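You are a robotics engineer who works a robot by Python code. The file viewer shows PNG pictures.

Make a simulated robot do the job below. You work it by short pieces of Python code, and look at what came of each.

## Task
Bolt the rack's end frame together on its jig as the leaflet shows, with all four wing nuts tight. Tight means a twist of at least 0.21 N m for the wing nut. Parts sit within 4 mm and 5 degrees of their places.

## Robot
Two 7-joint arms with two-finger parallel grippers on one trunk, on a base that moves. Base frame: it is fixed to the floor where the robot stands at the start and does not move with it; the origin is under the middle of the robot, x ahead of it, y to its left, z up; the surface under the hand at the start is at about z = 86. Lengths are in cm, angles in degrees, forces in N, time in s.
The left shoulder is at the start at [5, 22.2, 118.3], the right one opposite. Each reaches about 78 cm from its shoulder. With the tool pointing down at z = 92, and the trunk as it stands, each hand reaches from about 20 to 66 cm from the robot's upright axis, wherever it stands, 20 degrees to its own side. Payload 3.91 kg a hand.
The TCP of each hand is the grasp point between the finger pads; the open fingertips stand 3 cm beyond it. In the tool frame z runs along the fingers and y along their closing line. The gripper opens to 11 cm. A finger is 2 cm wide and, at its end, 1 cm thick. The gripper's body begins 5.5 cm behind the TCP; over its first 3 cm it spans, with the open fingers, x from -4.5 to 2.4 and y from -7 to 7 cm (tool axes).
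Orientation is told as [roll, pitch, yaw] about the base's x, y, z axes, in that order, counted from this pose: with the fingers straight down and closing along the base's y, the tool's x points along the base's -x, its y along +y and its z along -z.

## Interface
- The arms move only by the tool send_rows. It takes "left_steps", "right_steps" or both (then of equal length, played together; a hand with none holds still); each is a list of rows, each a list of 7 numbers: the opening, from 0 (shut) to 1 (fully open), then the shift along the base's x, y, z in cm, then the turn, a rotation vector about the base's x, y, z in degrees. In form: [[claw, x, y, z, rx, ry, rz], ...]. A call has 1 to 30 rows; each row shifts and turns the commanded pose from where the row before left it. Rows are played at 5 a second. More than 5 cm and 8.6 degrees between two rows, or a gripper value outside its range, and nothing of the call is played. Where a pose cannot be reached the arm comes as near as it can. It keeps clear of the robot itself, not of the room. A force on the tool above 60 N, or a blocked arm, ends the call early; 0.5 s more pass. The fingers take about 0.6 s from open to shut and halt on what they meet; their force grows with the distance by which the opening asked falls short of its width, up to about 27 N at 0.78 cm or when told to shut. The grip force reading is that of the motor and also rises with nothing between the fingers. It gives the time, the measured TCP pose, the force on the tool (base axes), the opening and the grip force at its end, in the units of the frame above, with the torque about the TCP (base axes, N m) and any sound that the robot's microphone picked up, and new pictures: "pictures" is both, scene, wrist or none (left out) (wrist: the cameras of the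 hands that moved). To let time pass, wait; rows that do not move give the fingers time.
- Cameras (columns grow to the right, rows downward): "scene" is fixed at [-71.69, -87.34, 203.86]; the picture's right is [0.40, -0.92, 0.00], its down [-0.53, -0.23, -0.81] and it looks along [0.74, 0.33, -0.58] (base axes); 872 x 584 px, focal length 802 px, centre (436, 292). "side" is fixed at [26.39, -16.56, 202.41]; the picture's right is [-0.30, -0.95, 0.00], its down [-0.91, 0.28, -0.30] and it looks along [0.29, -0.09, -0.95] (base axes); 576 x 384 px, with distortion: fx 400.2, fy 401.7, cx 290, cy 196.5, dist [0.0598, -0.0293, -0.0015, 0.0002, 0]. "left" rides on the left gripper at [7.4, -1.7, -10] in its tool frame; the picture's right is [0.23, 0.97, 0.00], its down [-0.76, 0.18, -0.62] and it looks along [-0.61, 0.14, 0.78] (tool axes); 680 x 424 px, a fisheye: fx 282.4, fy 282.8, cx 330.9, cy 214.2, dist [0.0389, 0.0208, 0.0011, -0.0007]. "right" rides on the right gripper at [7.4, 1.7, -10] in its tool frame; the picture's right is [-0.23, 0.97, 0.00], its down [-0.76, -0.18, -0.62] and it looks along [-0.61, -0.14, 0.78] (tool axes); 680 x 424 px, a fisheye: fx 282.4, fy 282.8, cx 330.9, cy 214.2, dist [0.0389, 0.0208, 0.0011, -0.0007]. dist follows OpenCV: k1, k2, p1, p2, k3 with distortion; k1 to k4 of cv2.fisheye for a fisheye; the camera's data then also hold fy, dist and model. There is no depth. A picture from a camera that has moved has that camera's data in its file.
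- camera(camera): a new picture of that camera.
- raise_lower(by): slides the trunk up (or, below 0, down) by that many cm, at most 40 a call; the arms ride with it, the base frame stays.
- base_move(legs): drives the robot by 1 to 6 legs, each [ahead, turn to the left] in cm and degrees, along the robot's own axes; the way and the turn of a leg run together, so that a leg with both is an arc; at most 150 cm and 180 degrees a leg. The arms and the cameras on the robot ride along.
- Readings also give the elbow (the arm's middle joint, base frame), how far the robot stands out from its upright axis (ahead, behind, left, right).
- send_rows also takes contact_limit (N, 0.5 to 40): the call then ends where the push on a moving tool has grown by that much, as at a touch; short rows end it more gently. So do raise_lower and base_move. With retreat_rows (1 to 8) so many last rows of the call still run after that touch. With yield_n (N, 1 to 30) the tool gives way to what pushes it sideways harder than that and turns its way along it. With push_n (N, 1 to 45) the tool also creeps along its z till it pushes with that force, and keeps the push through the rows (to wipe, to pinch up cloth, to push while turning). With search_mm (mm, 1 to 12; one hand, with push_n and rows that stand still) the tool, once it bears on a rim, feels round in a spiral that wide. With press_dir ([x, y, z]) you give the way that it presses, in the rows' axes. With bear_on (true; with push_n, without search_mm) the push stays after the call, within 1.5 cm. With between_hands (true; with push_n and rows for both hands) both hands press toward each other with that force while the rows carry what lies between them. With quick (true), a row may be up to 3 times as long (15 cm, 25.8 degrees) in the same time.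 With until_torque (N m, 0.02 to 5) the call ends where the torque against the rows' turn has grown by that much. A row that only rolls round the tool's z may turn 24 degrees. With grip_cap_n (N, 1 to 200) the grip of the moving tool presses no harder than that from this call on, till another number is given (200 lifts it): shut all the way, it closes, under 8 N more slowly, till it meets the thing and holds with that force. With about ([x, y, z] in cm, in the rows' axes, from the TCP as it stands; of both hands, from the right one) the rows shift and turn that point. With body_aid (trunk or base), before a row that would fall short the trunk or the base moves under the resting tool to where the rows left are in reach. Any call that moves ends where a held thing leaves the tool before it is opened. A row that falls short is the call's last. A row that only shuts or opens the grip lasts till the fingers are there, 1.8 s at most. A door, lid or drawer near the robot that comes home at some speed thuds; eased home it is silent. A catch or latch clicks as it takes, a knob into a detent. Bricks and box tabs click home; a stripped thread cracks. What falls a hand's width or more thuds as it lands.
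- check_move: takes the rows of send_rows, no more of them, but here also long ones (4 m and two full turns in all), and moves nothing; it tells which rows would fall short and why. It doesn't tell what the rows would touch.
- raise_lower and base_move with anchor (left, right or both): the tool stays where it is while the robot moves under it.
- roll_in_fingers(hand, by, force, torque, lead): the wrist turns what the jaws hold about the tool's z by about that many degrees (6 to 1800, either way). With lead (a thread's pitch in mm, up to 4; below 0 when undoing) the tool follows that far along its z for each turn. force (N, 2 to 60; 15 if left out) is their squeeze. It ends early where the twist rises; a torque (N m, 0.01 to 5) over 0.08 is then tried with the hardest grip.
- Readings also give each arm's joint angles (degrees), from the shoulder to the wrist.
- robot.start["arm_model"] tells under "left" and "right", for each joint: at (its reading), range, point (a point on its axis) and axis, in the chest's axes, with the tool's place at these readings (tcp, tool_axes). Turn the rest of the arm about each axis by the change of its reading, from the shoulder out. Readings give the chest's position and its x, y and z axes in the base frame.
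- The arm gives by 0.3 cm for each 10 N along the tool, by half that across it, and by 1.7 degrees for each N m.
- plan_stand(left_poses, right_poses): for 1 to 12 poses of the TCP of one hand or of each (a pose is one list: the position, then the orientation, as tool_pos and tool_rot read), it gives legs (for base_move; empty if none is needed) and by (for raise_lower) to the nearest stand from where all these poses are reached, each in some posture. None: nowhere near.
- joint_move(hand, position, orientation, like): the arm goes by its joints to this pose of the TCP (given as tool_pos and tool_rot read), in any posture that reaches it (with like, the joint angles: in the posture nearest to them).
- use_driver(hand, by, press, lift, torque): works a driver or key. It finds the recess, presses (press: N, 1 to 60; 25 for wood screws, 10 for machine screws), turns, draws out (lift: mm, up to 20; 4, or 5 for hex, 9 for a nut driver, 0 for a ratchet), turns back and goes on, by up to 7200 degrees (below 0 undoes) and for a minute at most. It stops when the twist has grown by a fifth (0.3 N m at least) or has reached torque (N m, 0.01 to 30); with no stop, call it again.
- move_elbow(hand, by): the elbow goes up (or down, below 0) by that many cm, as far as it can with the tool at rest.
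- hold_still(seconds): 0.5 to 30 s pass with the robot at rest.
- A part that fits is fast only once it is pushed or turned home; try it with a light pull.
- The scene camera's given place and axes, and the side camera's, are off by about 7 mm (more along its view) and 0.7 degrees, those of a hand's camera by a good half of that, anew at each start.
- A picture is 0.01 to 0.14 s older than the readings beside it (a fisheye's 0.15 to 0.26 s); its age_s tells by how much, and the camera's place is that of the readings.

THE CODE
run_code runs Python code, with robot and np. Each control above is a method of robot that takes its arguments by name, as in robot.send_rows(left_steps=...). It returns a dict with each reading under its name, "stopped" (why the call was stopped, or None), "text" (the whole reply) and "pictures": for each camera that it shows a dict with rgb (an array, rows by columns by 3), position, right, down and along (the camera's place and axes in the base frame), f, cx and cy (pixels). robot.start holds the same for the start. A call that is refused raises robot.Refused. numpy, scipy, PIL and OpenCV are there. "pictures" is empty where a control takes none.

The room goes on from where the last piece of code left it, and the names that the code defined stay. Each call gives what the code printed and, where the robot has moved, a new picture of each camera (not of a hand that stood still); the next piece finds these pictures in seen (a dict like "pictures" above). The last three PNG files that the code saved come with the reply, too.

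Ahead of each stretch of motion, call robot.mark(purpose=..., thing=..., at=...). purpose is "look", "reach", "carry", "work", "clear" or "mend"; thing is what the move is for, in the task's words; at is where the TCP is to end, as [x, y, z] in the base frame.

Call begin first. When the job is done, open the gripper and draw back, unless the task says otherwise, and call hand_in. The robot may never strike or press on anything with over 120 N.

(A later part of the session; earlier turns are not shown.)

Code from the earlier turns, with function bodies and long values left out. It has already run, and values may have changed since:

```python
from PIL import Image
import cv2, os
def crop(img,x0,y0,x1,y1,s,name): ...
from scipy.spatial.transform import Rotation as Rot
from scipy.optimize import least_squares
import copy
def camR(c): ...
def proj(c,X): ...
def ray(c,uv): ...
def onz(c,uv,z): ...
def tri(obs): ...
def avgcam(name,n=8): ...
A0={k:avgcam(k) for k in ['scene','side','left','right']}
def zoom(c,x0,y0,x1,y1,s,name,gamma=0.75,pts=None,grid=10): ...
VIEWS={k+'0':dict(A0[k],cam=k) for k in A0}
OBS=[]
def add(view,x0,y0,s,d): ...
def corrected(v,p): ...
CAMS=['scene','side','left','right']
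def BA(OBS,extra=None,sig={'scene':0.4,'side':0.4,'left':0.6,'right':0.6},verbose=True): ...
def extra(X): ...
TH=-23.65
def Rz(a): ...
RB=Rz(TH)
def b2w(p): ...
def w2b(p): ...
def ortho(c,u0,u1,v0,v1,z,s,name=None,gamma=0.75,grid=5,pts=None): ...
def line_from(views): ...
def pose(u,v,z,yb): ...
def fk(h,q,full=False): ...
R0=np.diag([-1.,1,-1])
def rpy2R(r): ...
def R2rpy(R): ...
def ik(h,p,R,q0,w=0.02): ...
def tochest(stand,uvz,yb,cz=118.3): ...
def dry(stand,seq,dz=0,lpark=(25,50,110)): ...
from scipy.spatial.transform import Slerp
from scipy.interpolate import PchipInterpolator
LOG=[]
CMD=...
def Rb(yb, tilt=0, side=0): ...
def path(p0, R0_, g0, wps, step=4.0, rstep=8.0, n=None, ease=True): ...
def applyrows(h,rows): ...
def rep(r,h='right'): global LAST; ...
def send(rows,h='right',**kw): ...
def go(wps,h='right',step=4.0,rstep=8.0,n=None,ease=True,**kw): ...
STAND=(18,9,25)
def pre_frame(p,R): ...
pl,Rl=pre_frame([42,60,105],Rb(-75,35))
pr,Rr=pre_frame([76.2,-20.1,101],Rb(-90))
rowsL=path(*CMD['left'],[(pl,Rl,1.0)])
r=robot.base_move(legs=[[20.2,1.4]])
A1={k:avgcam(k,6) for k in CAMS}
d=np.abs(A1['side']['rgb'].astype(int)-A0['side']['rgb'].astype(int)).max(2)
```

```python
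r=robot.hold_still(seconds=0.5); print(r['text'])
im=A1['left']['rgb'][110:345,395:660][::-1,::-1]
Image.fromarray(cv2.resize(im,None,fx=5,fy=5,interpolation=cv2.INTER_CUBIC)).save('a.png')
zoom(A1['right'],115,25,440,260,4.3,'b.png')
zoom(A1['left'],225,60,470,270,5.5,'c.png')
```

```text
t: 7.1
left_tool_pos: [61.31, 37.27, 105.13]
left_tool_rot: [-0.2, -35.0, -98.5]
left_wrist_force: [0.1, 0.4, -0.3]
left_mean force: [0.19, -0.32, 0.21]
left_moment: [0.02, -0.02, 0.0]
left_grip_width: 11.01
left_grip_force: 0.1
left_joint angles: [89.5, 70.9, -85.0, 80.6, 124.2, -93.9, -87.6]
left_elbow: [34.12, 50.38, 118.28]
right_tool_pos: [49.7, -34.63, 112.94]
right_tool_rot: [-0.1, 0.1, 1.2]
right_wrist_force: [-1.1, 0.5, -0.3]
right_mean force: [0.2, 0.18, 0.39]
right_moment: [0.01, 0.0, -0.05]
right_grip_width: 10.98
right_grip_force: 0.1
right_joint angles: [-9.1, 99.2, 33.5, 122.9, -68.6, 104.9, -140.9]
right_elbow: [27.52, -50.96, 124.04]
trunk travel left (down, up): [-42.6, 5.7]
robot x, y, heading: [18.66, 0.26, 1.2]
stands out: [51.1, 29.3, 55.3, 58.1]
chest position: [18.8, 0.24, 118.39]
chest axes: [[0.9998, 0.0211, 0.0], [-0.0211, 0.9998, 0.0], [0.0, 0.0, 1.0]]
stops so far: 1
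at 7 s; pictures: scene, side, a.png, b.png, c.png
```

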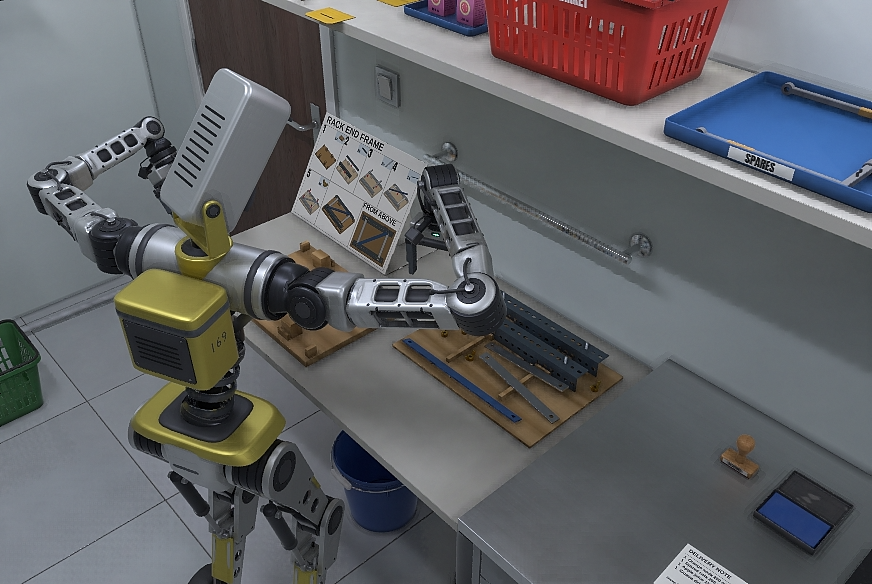

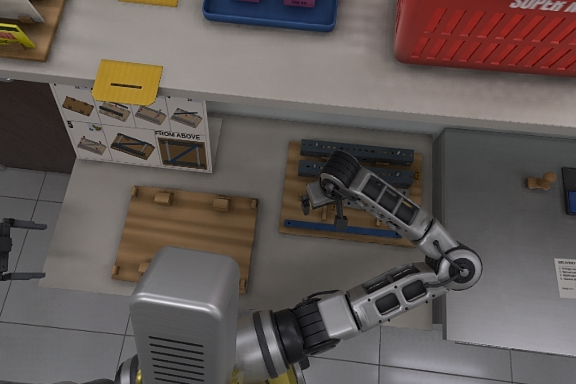

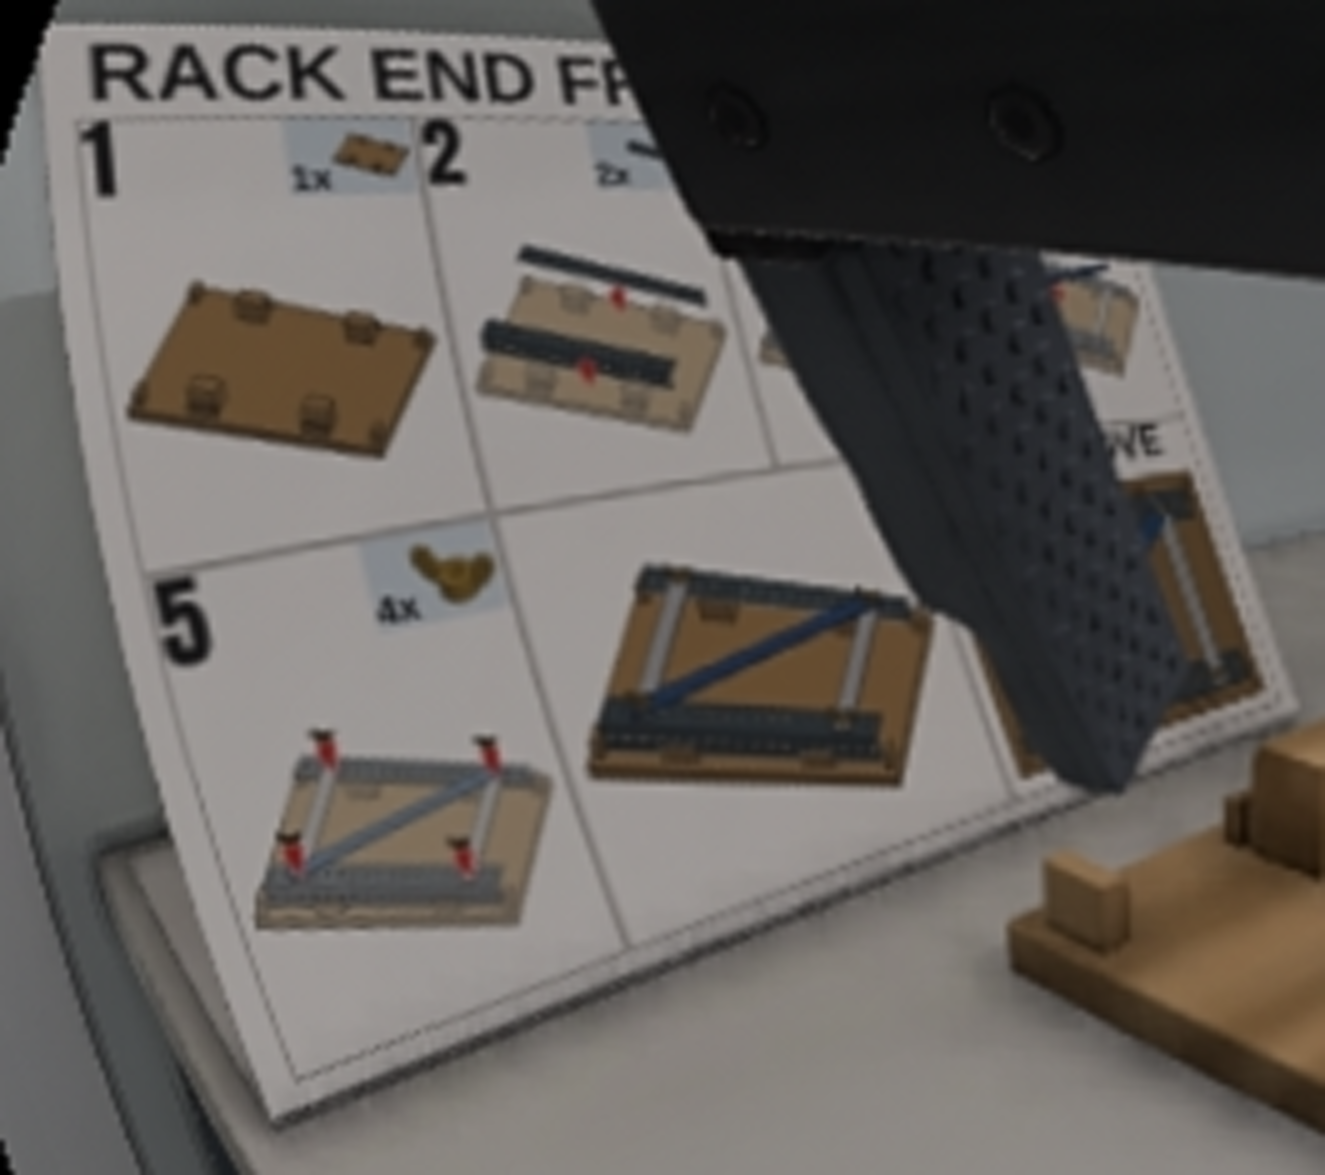

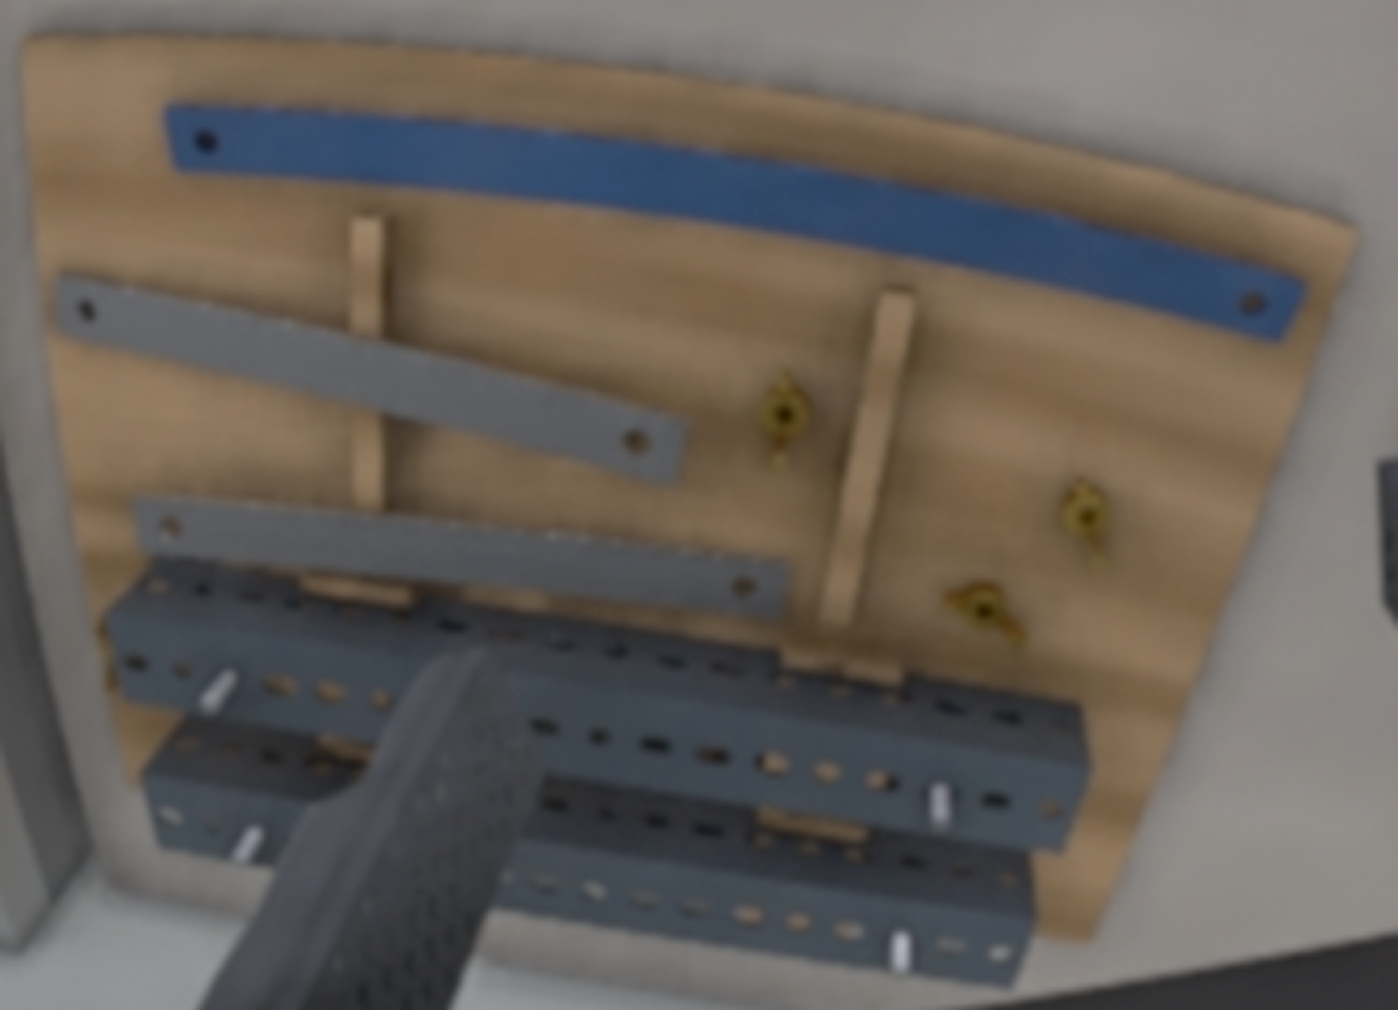

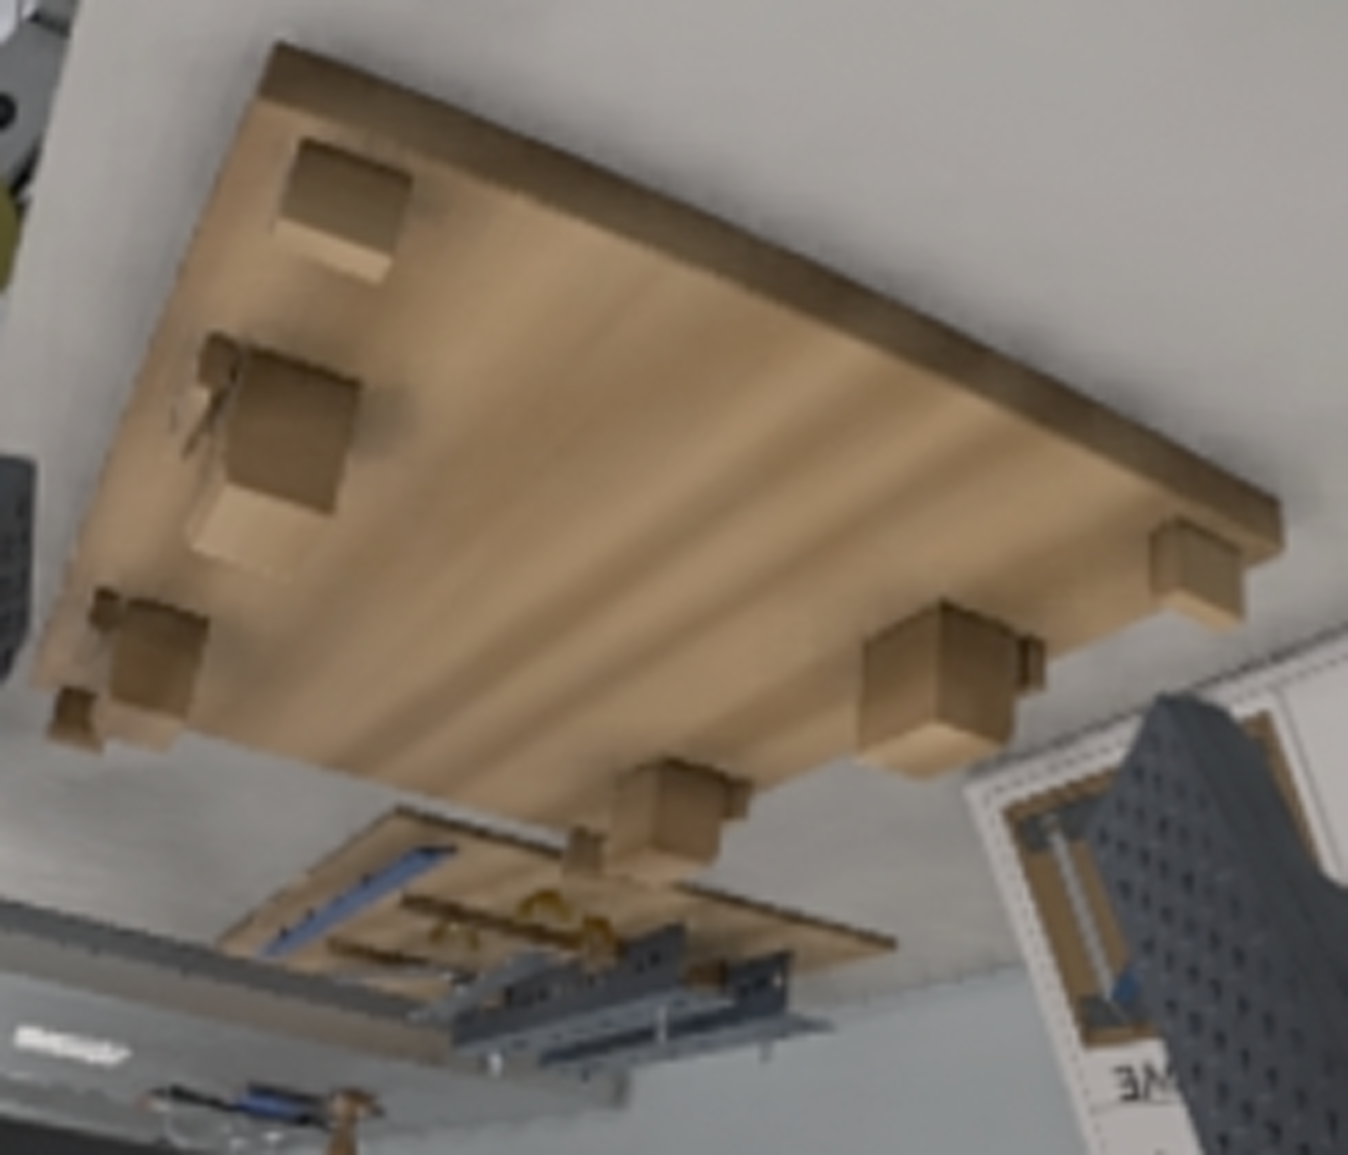

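```python
add('right1',115,25,4.3,dict(D_r=(206,140),D_l=(1253,302),B_r=(87,309),B_l=(636,440),A_r=(170,525),A_l=(743,585),n3=(785,413),n2=(1087,515),n1=(984,609),T_nr=(24,40),T_nl=(1358,230),N_lf=(1090,765),N_lb=(1063,851),N_rf=(106,615),N_rb=(119,697),F_lf=(1035,915),F_lb=(1014,986),F_rf=(144,773),F_rb=(160,843),sNL=(939,818),sNR=(211,704),sFL=(901,964),sFR=(242,854)))
add('left1',225,60,5.5,dict(J_nl=(258,97),J_fl=(1283,553),J_nr=(35,685),bNL_fl=(334,515),bFL_nl=(937,722),bFL_nr=(858,757),bFR_nl=(655,840),bFR_nlb=(668,760),bNR_fl=(186,719)))
add('left0',310,140,8,dict(bNL_fl=(860,412)))
def BA(OBS,extra=None,sig={'scene':0.35,'side':0.35,'left':0.5,'right':0.5},verbose=True,show=None):
    cnt={}
    for _,n,_ in OBS: cnt[n]=cnt.get(n,0)+1
    names=sorted(n for n in cnt if cnt[n]>1)
    X0=np.array([tri([(VIEWS[v],uv) for v,m,uv in OBS if m==n])[0] for n in names])
    byv={}
    for v,n,uv in OBS:
        if n in names: byv.setdefault(v,[]).append((names.index(n),uv))
    hv=[v for v in byv if VIEWS[v]['cam'] in('left','right')]; o=24+6*len(hv)
    def par(x,v):
        k=CAMS.index(VIEWS[v]['cam']); p=x[6*k:6*k+6].copy()
        if v in hv: p+=x[24+6*hv.index(v):30+6*hv.index(v)]
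        return p
    def f(x):
        r=[];X=x[o:].reshape(-1,3)
        for v,l in byv.items():
            c=corrected(VIEWS[v],par(x,v))
            r.append(((proj(c,X[[i for i,_ in l]])-np.array([u for _,u in l]))/sig[VIEWS[v]['cam']]).ravel())
        for k in range(4):
            s=np.array([.4,.4,.7,.45,.45,.45]) if k<2 else np.array([.22,.22,.3,.25,.25,.25])
            r.append(x[6*k:6*k+6]/s)
        r.append(x[24:o]/np.tile([.06,.06,.06,.06,.06,.06],len(hv)))
        if extra: r.append(np.array(extra(dict(zip(names,X)))))
        return np.concatenate(r)
    s=least_squares(f,np.r_[np.zeros(o),X0.ravel()],loss='soft_l1',f_scale=1.5)
    CP={CAMS[k]:s.x[6*k:6*k+6] for k in range(4)}; X=dict(zip(names,s.x[o:].reshape(-1,3)))
    global CV
    CV={v:corrected(VIEWS[v],par(s.x,v)) for v in byv}
    if verbose:
        for k in CP: print(k,np.round(CP[k],2))
        for i,v in enumerate(hv): print(' ',v,np.round(s.x[24+6*i:30+6*i],2))
        for n in names:
            if show is None or any(n.startswith(a) for a in show):
                print(n,np.round(w2b(X[n]),2),' '.join('%s:%.1f'%(v,np.linalg.norm(proj(CV[v],X[n])[0]-uv)) for v,m,uv in OBS if m==n))
    return CP,X
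CP,X=BA(OBS,extra)
for k in ['left','right']:
    R=rpy2R(LAST[k+'_tool_rot']); c=A1[k]; print(k,'cam in tool',np.round(R.T@(c['position']-LAST[k+'_tool_pos']),2),np.round(camR(c)@R,4).tolist())
    R=rpy2R(robot.start[k+'_tool_rot']); c=A0[k]; print(k,'cam in tool',np.round(R.T@(c['position']-robot.start[k+'_tool_pos']),2),np.round(camR(c)@R,4).tolist())
```

```text
scene [-0.02 -0.06  0.27  0.63  0.26  0.39]
side [ 0.23 -0.09 -0.8  -0.04 -0.28 -0.07]
left [ 0.   -0.23 -0.01  0.02  0.21 -0.03]
right [ 0.09  0.09 -0.02  0.36  0.11  0.19]
  left0 [-0.   -0.01  0.   -0.   -0.01  0.01]
  right0 [ 0.01 -0.    0.02  0.    0.02  0.01]
  right1 [-0.    0.01 -0.02  0.01 -0.01  0.  ]
  left1 [ 0.   -0.   -0.    0.01  0.02 -0.01]
A_l [ 71.76 -15.36  87.65] scene0:0.8 side0:0.3 left0:1.1 right0:0.3 right1:0.3
A_r [ 71.71 -35.24  89.25] scene0:0.1 side0:0.2 left0:0.2 right1:0.1
B_l [ 66.39 -19.02  89.67] scene0:0.6 side0:0.2 left0:0.3 right0:0.2 right1:0.3
B_r [ 64.97 -38.82  87.47] scene0:0.2 side0:0.3 right0:0.4 right1:0.2
D_l [59.01 -2.01 87.71] side0:0.2 left0:0.2 right0:0.3 right1:0.1
D_r [ 59.12 -33.77  87.69] scene0:0.1 side0:0.1 left0:0.2 right1:0.2
F_lb [84.9  -3.06 91.04] scene0:0.1 side0:0.1 right1:0.2
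F_lf [81.07 -3.18 91.04] scene0:0.4 left0:0.6 right1:0.2
F_rb [ 84.98 -37.26  91.04] scene0:0.1 side0:0.4 left0:0.6 right1:0.2
F_rbot [ 81.28 -37.39  87.36] scene0:0.0 side0:0.0
F_rf [ 81.48 -37.17  91.04] scene0:0.2 side0:0.4 left0:0.3 right1:0.3
J_fl [65.52 45.68 87.71] side0:0.0 left1:0.0
J_nl [37.63 45.74 87.68] scene0:0.0 left0:0.5 right0:0.5 left1:0.4
J_nr [37.6   7.93 87.64] left0:0.8 right0:0.6 side0:0.3 left1:0.4
N_lb [77.93 -3.05 91.03] scene0:0.2 side0:0.1 left0:0.4 right1:0.1
N_lbot [74.43 -3.19 86.94] scene0:0.4 side0:0.2 left0:0.6
N_lf [74.22 -3.14 91.04] scene0:0.0 left0:0.7 right1:0.5
N_rb [ 77.99 -37.29  91.04] scene0:0.2 side0:0.4 left0:0.6 right1:1.1
N_rf [ 74.47 -37.22  91.05] scene0:0.2 side0:0.4 left0:0.3 right1:0.4
T_fr [ 85.93 -41.05  86.76] scene0:0.1 side0:0.2
T_nl [56.11  0.69 86.75] scene0:0.2 side0:0.1 left0:0.6 right0:0.4 right1:0.3
T_nr [ 56.25 -41.01  86.76] scene0:0.1 side0:0.6 right0:0.5 right1:0.1
bFL_fr [62.93 33.26 91.65] scene0:0.1 left0:0.2
bFL_nl [60.42 37.33 91.69] scene0:0.4 left0:0.4 side0:0.3 left1:0.3
bFL_nr [60.41 33.35 91.68] scene0:0.2 left0:0.1 side0:0.3 left1:0.2
bFL_nrb [60.63 33.72 87.63] scene0:0.1 left0:0.1 side0:0.0
bFR_nl [60.35 20.35 91.63] left0:0.6 side0:0.4 scene0:0.2 left1:1.3
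bFR_nlb [60.41 20.31 88.03] left0:0.6 left1:0.6
bFR_nr [60.35 16.25 91.68] left0:0.4 side0:0.3
bFR_nrb [60.29 16.39 88.05] left0:0.4 side0:0.4
bNL_fl [42.67 37.43 91.7 ] left1:0.1 left0:0.1
bNL_fr [42.58 33.34 91.7 ] scene0:0.3 left0:0.2 right0:0.4
bNL_frb [42.69 33.49 87.91] scene0:0.4 left0:0.3 right0:0.5
bNL_nr [40.13 33.52 91.38] scene0:0.0 left0:0.5 right0:0.6
bNL_nrb [39.9  33.59 87.8 ] scene0:0.1 left0:0.2
bNR_fl [42.65 20.34 91.7 ] scene0:0.4 left0:0.5 left1:0.4
bNR_fr [42.63 16.39 91.69] scene0:0.1 left0:0.6 right0:0.4
bNR_frb [42.63 16.5  87.97] scene0:0.3 right0:0.4
bNR_nr [39.92 16.38 91.53] scene0:0.2 left0:0.7 right0:1.9
n1 [70.94 -7.43 87.67] scene0:0.1 side0:0.3 left0:0.4 right1:0.5
n2 [66.92 -5.   87.66] side0:0.4 left0:0.3 right0:0.4 right1:0.3
n3 [ 65.46 -14.91  87.66] scene0:0.1 side0:0.4 left0:0.3 right0:0.2 right1:0.5
n4 [ 77.95 -39.49  87.65] scene0:0.2 side0:0.3
sFL [83.11 -7.78 92.63] scene0:0.3 side0:0.3 left0:0.3 right1:0.6
sFR [ 83.11 -32.49  92.58] scene0:0.1 side0:0.2 left0:0.2 right1:0.1
sNL [76.09 -7.81 92.77] scene0:0.2 side0:0.1 left0:0.5 right1:0.7
sNR [ 76.2  -32.48  92.66] scene0:0.3 side0:0.1 left0:0.1 right1:0.7
left cam in tool [  7.52  -1.82 -10.01] [[0.2268, 0.9739, 0.0024], [-0.7615, 0.1789, -0.623], [-0.6072, 0.1395, 0.7822]]
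left cam in tool [  7.43  -1.86 -10.21] [[0.2271, 0.9739, -0.0002], [-0.7616, 0.1775, -0.6233], [-0.607, 0.1417, 0.782]]
right cam in tool [ 7.33  1.89 -9.94] [[-0.229, 0.9734, -0.0004], [-0.7612, -0.1793, -0.6233], [-0.6068, -0.1424, 0.782]]
right cam in tool [  7.29   1.92 -10.  ] [[-0.2282, 0.9736, -0.0024], [-0.7618, -0.1801, -0.6223], [-0.6063, -0.1402, 0.7828]]
at 7 s; pictures: none, as the robot has not moved
```

```python
def sync(h,r=None,g=None):
    r=r or LAST
    CMD[h][0]=np.array(r[h+'_tool_pos'],float); CMD[h][1]=rpy2R(r[h+'_tool_rot'])
    if g is not None: CMD[h][2]=g
sync('left')
STAND=(17.0,7.72,24.85)
tgt=[76.15,-20.15,99.5]
pc,Rc=tochest(STAND,tgt,-90); q,e=ik('right',pc,Rc,np.array([45,65,-35,75,-105,88,-66.])); print(np.round(q),e,fk('right',q,True)[2][3])
pw=b2w(tgt)
robot.mark(purpose='reach',thing='near post',at=[float(x) for x in b2w([76.15,-20.15,91.6])])
r=robot.joint_move(hand='right',position=[float(x) for x in pw],orientation=[0,0,-90+TH],like=[float(x) for x in q])
CMD['right']=[pw,Rb(-90),1.0]; rep(r)
```

```text
[  48.   72.  -35.   84. -104.  103.  -61.] 1.806252118223002e-05 [ 13.67595472 -50.20099931  -5.60497765]
t 9.5 stopped: None | bench [ 76.07 -20.2   99.42] rpy [  0.1   0.2 -90. ] cmd [ 76.15 -20.15  99.5 ] [  0.   0. -90.]
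   F [ 0.1 -0.2 -0.8] M [-0.01  0.01 -0.04] w 10.98 gf 0.2 q [45.8, 72.0, -32.8, 84.1, -104.1, 102.4, -61.0] elb [ 50. -32. 113.] chest [18.78, 0.25, 118.47]
    ['stops so far: 1']
at 9 s; pictures: scene, right, side
```

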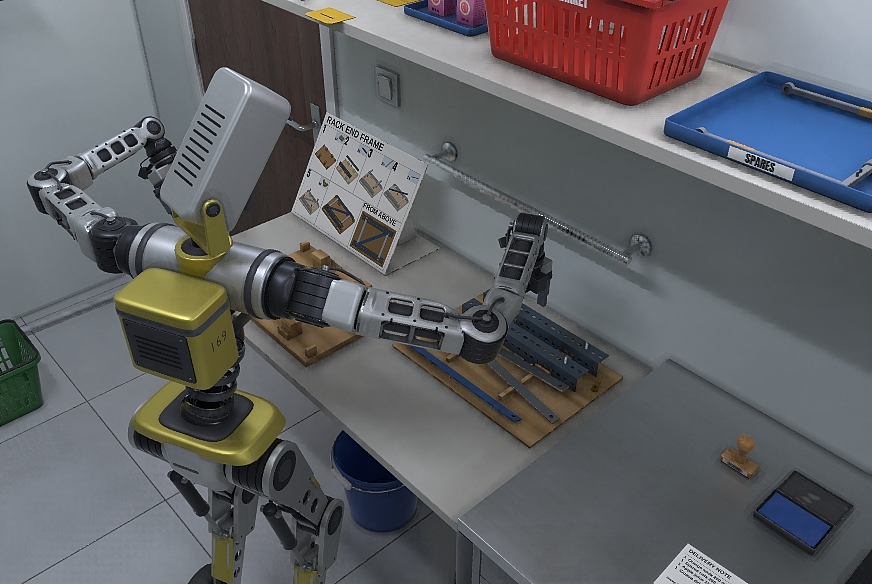

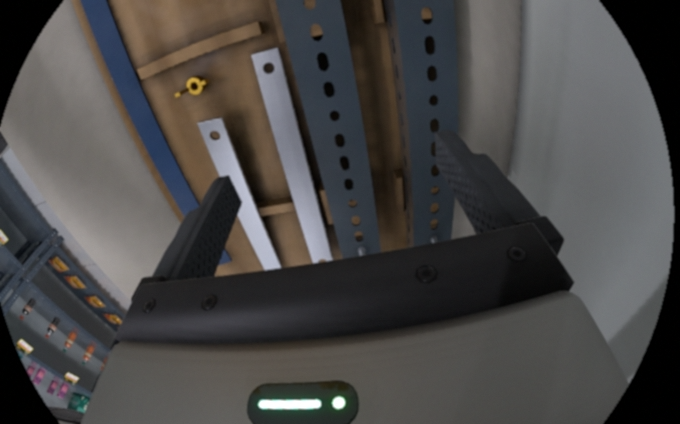

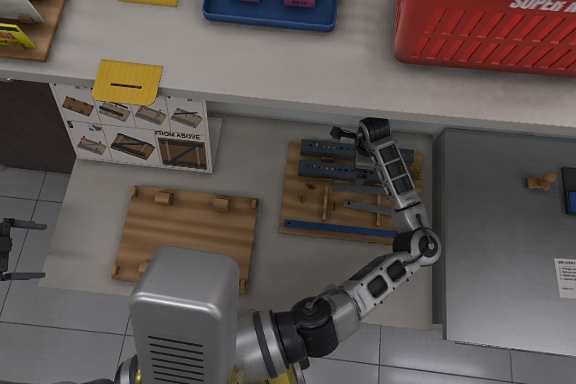

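```python
def grab(name,cam='right',n=6):
    c=avgcam(cam,n); VIEWS[name]=dict(c,cam=cam)
    if cam in('left','right'):
        VIEWS[name]['tcp']=np.array(LAST[cam+'_tool_pos']); VIEWS[name]['rpy']=np.array(LAST[cam+'_tool_rot']); VIEWS[name]['cmd']=copy.deepcopy(CMD[cam])
        R=rpy2R(LAST[cam+'_tool_rot']); print(name,'cam in tool(read)',np.round(R.T@(c['position']-LAST[cam+'_tool_pos']),2),'(cmd)',np.round(CMD[cam][1].T@(c['position']-CMD[cam][0]),2))
    return corrected(VIEWS[name],CP[cam])
c=grab('right2')
zoom(c,150,0,480,280,4,'a.png',pts=proj(c,np.array([X[n] for n in ['A_l','B_l','n3','A_r','sNR','sFR','D_r']]+[b2w([u,v,91.04]) for u in (74.35,77.96,81.35,84.95) for v in np.arange(-36,-4,2.)])))
ortho(c,62,90,-36,-8,91.04,36,'b.png',grid=2)
```

```text
right2 cam in tool(read) [ 7.41  1.7  -9.96] (cmd) [ 7.33  1.61 -9.91]
at 9 s; pictures: a.png, b.png
```

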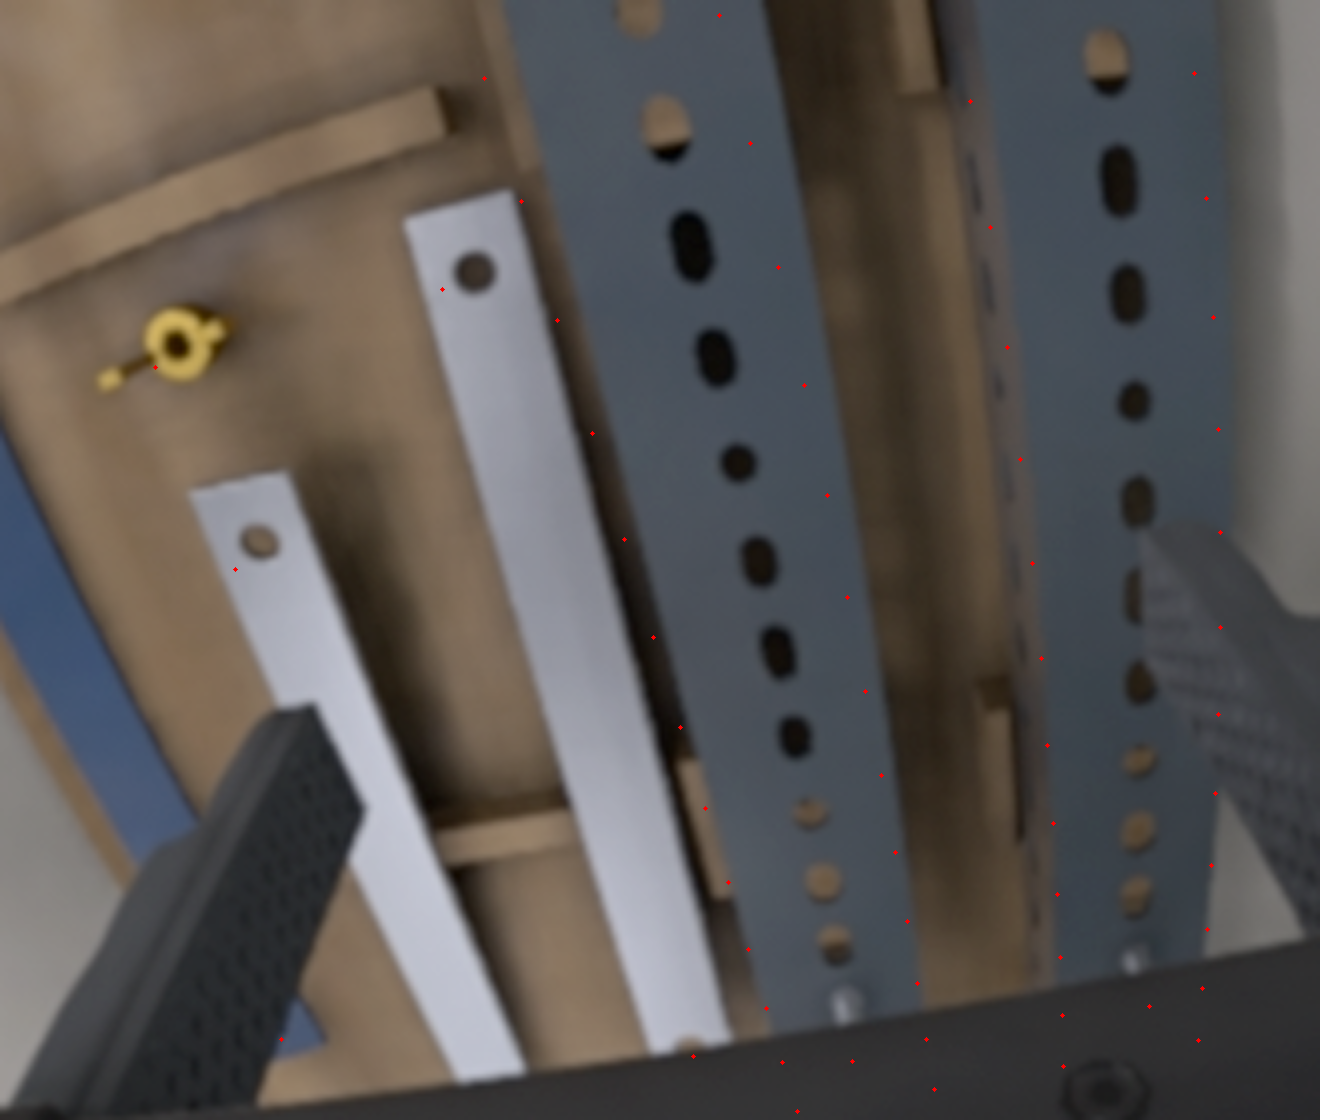

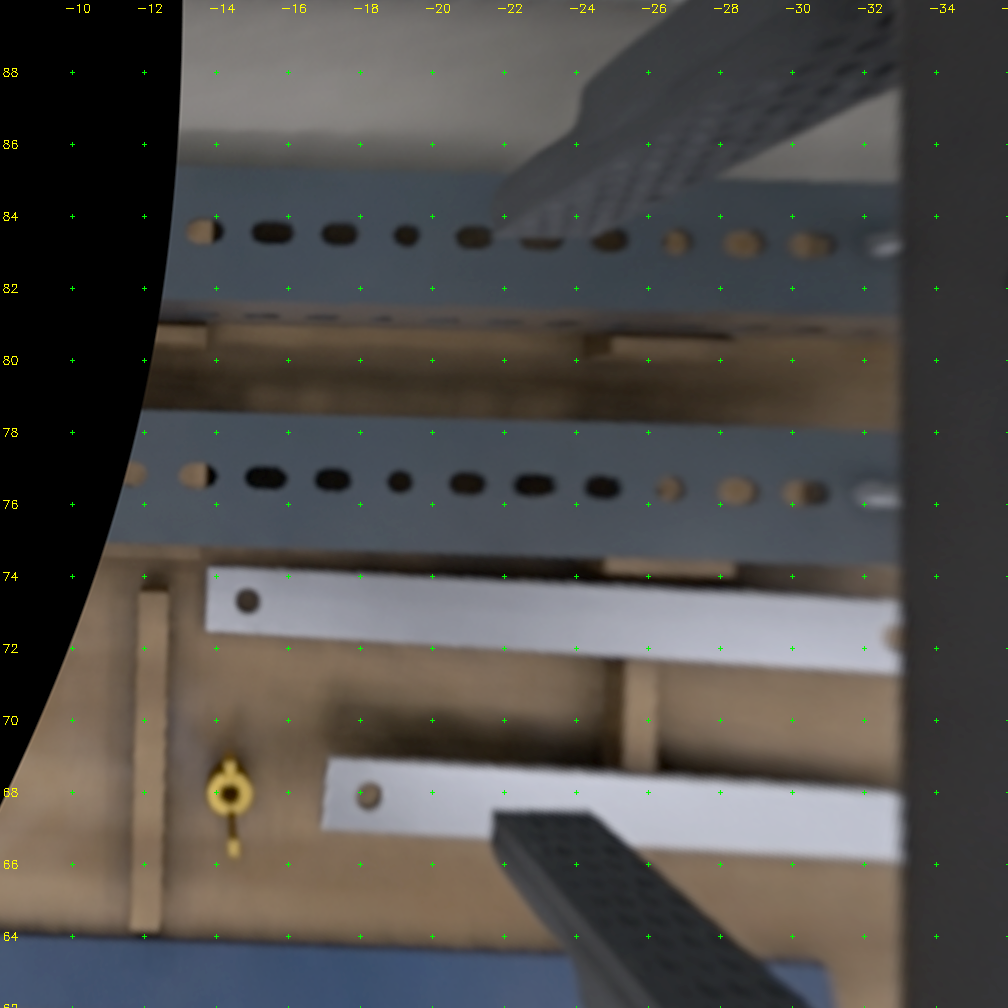

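```python
old=VIEWS['right2']
r=robot.hold_still(seconds=0.5); rep(r)
c=grab('right2')
print(old['age_s'],VIEWS['right2']['age_s'],old['position'],VIEWS['right2']['position'],np.abs(old['rgb'].astype(float)-c['rgb']).mean())
ortho(c,62,90,-36,-8,91.04,36,'b.png',grid=2)
```

```text
t 10.0 stopped: None | bench [ 76.15 -20.18  99.47] rpy [  0.2   0.1 -89.9] cmd [ 76.15 -20.15  99.5 ] [  0.   0. -90.]
   F [-0.1 -0.5 -0.3] M [-0.01 -0.02  0.01] w 10.98 gf 0.1 q [45.8, 72.1, -32.7, 84.2, -104.1, 102.5, -61.1] elb [ 50. -32. 113.] chest [18.76, 0.25, 118.47]
    ['stops so far: 1']
right2 cam in tool(read) [  7.41   1.77 -10.06] (cmd) [  7.37   1.73 -10.05]
0.196 0.207 [ 66.09 -42.94 109.41] [ 66.21 -42.95 109.55] 5.757623473917869
at 10 s; pictures: scene, side, b.png
```

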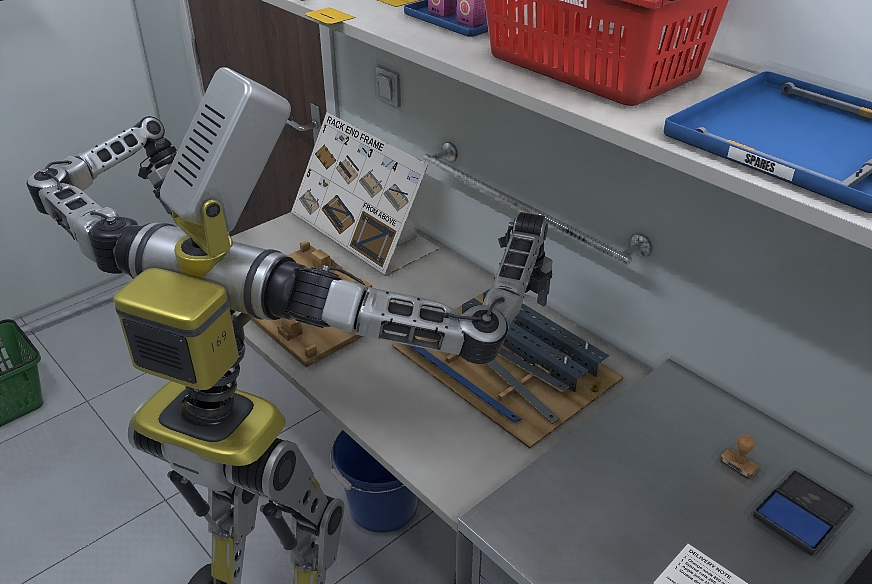

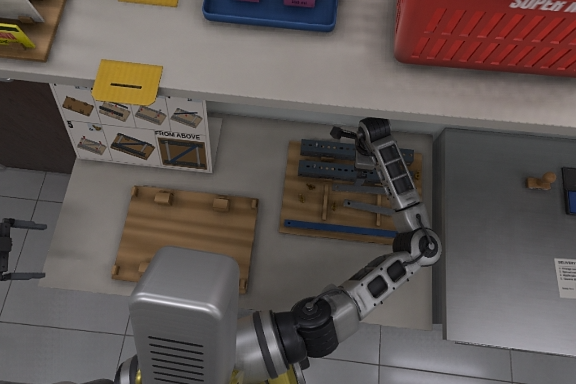

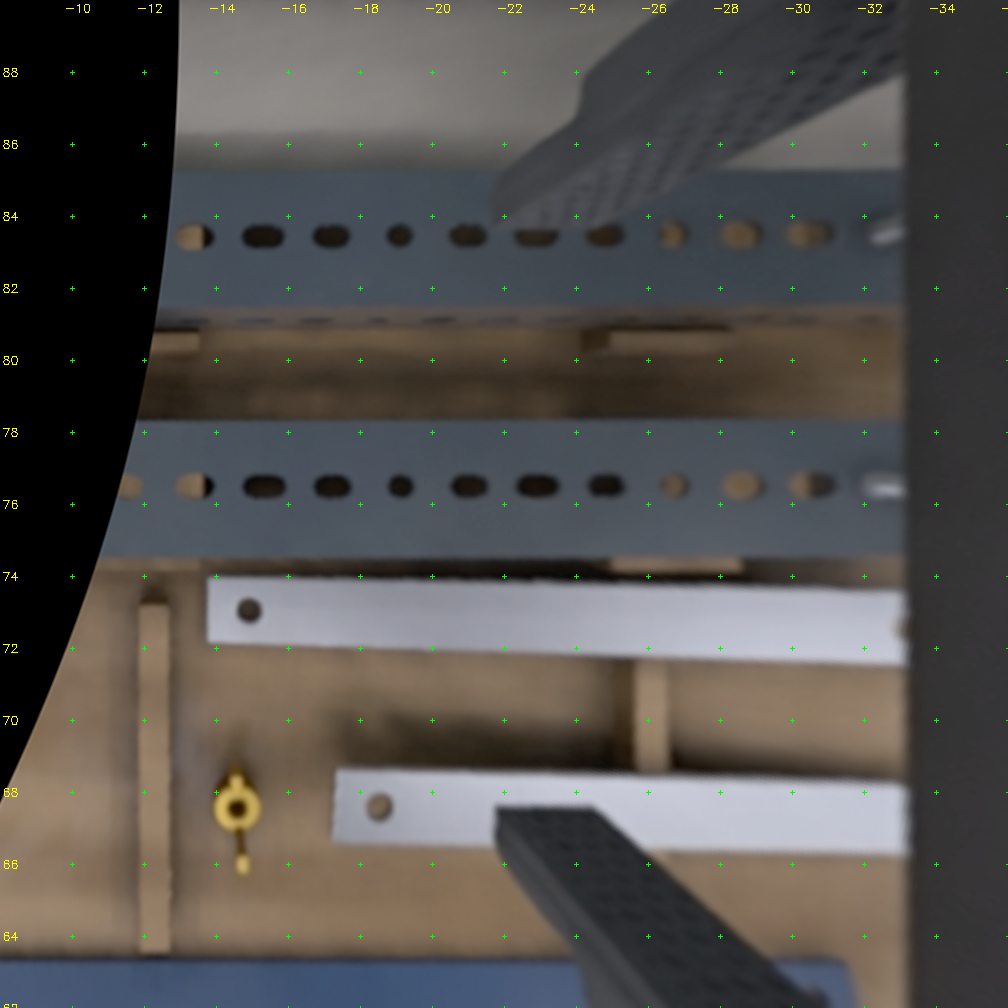

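```python
def hole_px(c,Pw,rad=0.75,s=30,ax=(1,1),dbg=None):
    # centroid of a hole in a level face, found in a top view
    p=w2b(Pw).copy()
    for it in range(3):
        n=int(rad*1.35*s*max(ax)); g=(np.arange(-n,n+1))/s; V,U=np.meshgrid(-g,-g)
        uv=proj(c,b2w(np.stack([p[0]+U,p[1]+V,np.full_like(U,p[2])],-1).reshape(-1,3))).reshape(U.shape+(2,)).astype(np.float32)-0.5
        im=cv2.remap(c['rgb'],uv[...,0],uv[...,1],cv2.INTER_CUBIC).astype(float)
        rr=np.hypot(U/ax[0],V/ax[1]); ring=(rr>rad*0.9)&(rr<rad*1.1)
        bg=np.median(im[ring],0); d=np.linalg.norm(im-bg,axis=2)*(rr<rad); m=d.max()
        w=np.clip((d/m-0.25)/0.3,0,1)
        p[0]+=(w*U).sum()/w.sum(); p[1]+=(w*V).sum()/w.sum()
    if dbg is not None:
        t=cv2.resize(np.clip(im*1.3,0,255).astype(np.uint8),(120,120)); cv2.circle(t,(60,60),1,(255,0,0),-1); dbg.append(t)
    return proj(c,b2w(p))[0],p,2*np.sqrt(w.sum()/np.pi)/s
def setobs(v,n,uv):
    global OBS
    OBS=[o for o in OBS if not(o[0]==v and o[1]==n)]+[(v,n,np.array(uv,float))]
CV['right2']=c
rowsd=[]
for v in ['side0','scene0','right1','right2']:
    dbg=[]
    off=np.array([0.35,0.1,0]) if v=='right2' else np.zeros(3)
    for nm,u in (('hN',76.15),('hF',83.13)):
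        for k in (4,5,6,7,8,9):
            if nm=='hF' and (v=='scene0' or v=='right1' or (v=='right2' and k>7)): continue
            if v=='right1' and k>6: continue
            if v=='scene0' and k not in (5,): continue
            uv,p,dia=hole_px(CV[v],b2w(np.array([u,-7.78-1.902*k,91.04])+off),0.9,dbg=dbg); setobs(v,nm+str(k),uv); print(v,nm,k,np.round(p,2),round(dia,2))
    for n in ['A_l','B_l','A_r','B_r','D_l','D_r']:
        if (v=='right2' and n not in('A_l','B_l')) or (v=='scene0' and n in('D_l','A_l')) or (v=='side0' and n=='A_l'): continue
        uv,p,dia=hole_px(CV[v],X[n]+b2w(off),0.7,dbg=dbg); setobs(v,n,uv); print(v,n,np.round(p,2),round(dia,2))
    rowsd.append(np.hstack(dbg+[np.zeros((120,120,3),np.uint8)]*(17-len(dbg))))
Image.fromarray(np.vstack(rowsd)).save('a.png')
zoom(c,195,160,275,230,12,'b.png',gamma=0.6); zoom(c,410,110,490,190,12,'c.png',gamma=0.6)
```

```text
side0 hN 4 [ 76.1  -15.43  91.04] 0.9
side0 hN 5 [ 76.11 -17.29  91.04] 0.87
side0 hN 6 [ 76.14 -19.17  91.04] 0.7
side0 hN 7 [ 76.16 -21.12  91.04] 0.89
side0 hN 8 [ 76.14 -22.98  91.04] 0.96
side0 hN 9 [ 76.11 -24.89  91.04] 0.89
side0 hF 4 [ 83.12 -15.43  91.04] 0.93
side0 hF 5 [ 83.12 -17.33  91.04] 0.88
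side0 hF 6 [ 83.16 -19.24  91.04] 0.72
side0 hF 7 [ 83.11 -21.07  91.04] 0.85
side0 hF 8 [ 83.12 -22.99  91.04] 0.98
side0 hF 9 [ 83.07 -24.91  91.04] 0.9
side0 B_l [ 66.33 -18.96  89.67] 0.8
side0 A_r [ 71.61 -35.2   89.25] 0.81
side0 B_r [ 64.86 -38.78  87.47] 0.83
side0 D_l [58.95 -1.97 87.71] 0.7
side0 D_r [ 59.07 -33.76  87.69] 0.76
scene0 hN 5 [ 76.2  -17.28  91.04] 0.84
scene0 B_l [ 66.51 -19.19  89.67] 0.65
scene0 A_r [ 71.64 -35.31  89.25] 0.64
scene0 B_r [ 65.01 -38.82  87.47] 0.75
scene0 D_r [ 59.14 -33.81  87.69] 0.69
right1 hN 4 [ 76.33 -15.37  91.04] 0.91
right1 hN 5 [ 76.28 -17.32  91.04] 0.86
right1 hN 6 [ 76.32 -19.24  91.04] 0.71
right1 A_l [ 71.83 -15.34  87.65] 0.81
right1 B_l [ 66.41 -18.99  89.67] 0.77
right1 A_r [ 71.77 -35.21  89.25] 0.82
right1 B_r [ 65.01 -38.82  87.47] 0.74
right1 D_l [59.06 -2.   87.71] 0.82
right1 D_r [ 59.18 -33.74  87.69] 0.77
right2 hN 4 [ 76.49 -15.34  91.04] 0.95
right2 hN 5 [ 76.48 -17.24  91.04] 0.88
right2 hN 6 [ 76.49 -19.14  91.04] 0.71
right2 hN 7 [ 76.49 -21.04  91.04] 0.88
right2 hN 8 [ 76.5  -22.94  91.04] 0.95
right2 hN 9 [ 76.51 -24.85  91.04] 0.86
right2 hF 4 [ 83.42 -15.31  91.04] 0.94
right2 hF 5 [ 83.43 -17.21  91.04] 0.88
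right2 hF 6 [ 83.45 -19.1   91.04] 0.71
right2 hF 7 [ 83.44 -21.01  91.04] 0.87
right2 A_l [ 72.13 -15.31  87.65] 0.85
right2 B_l [ 66.78 -18.98  89.67] 0.86
at 10 s; pictures: b.png, c.png
```

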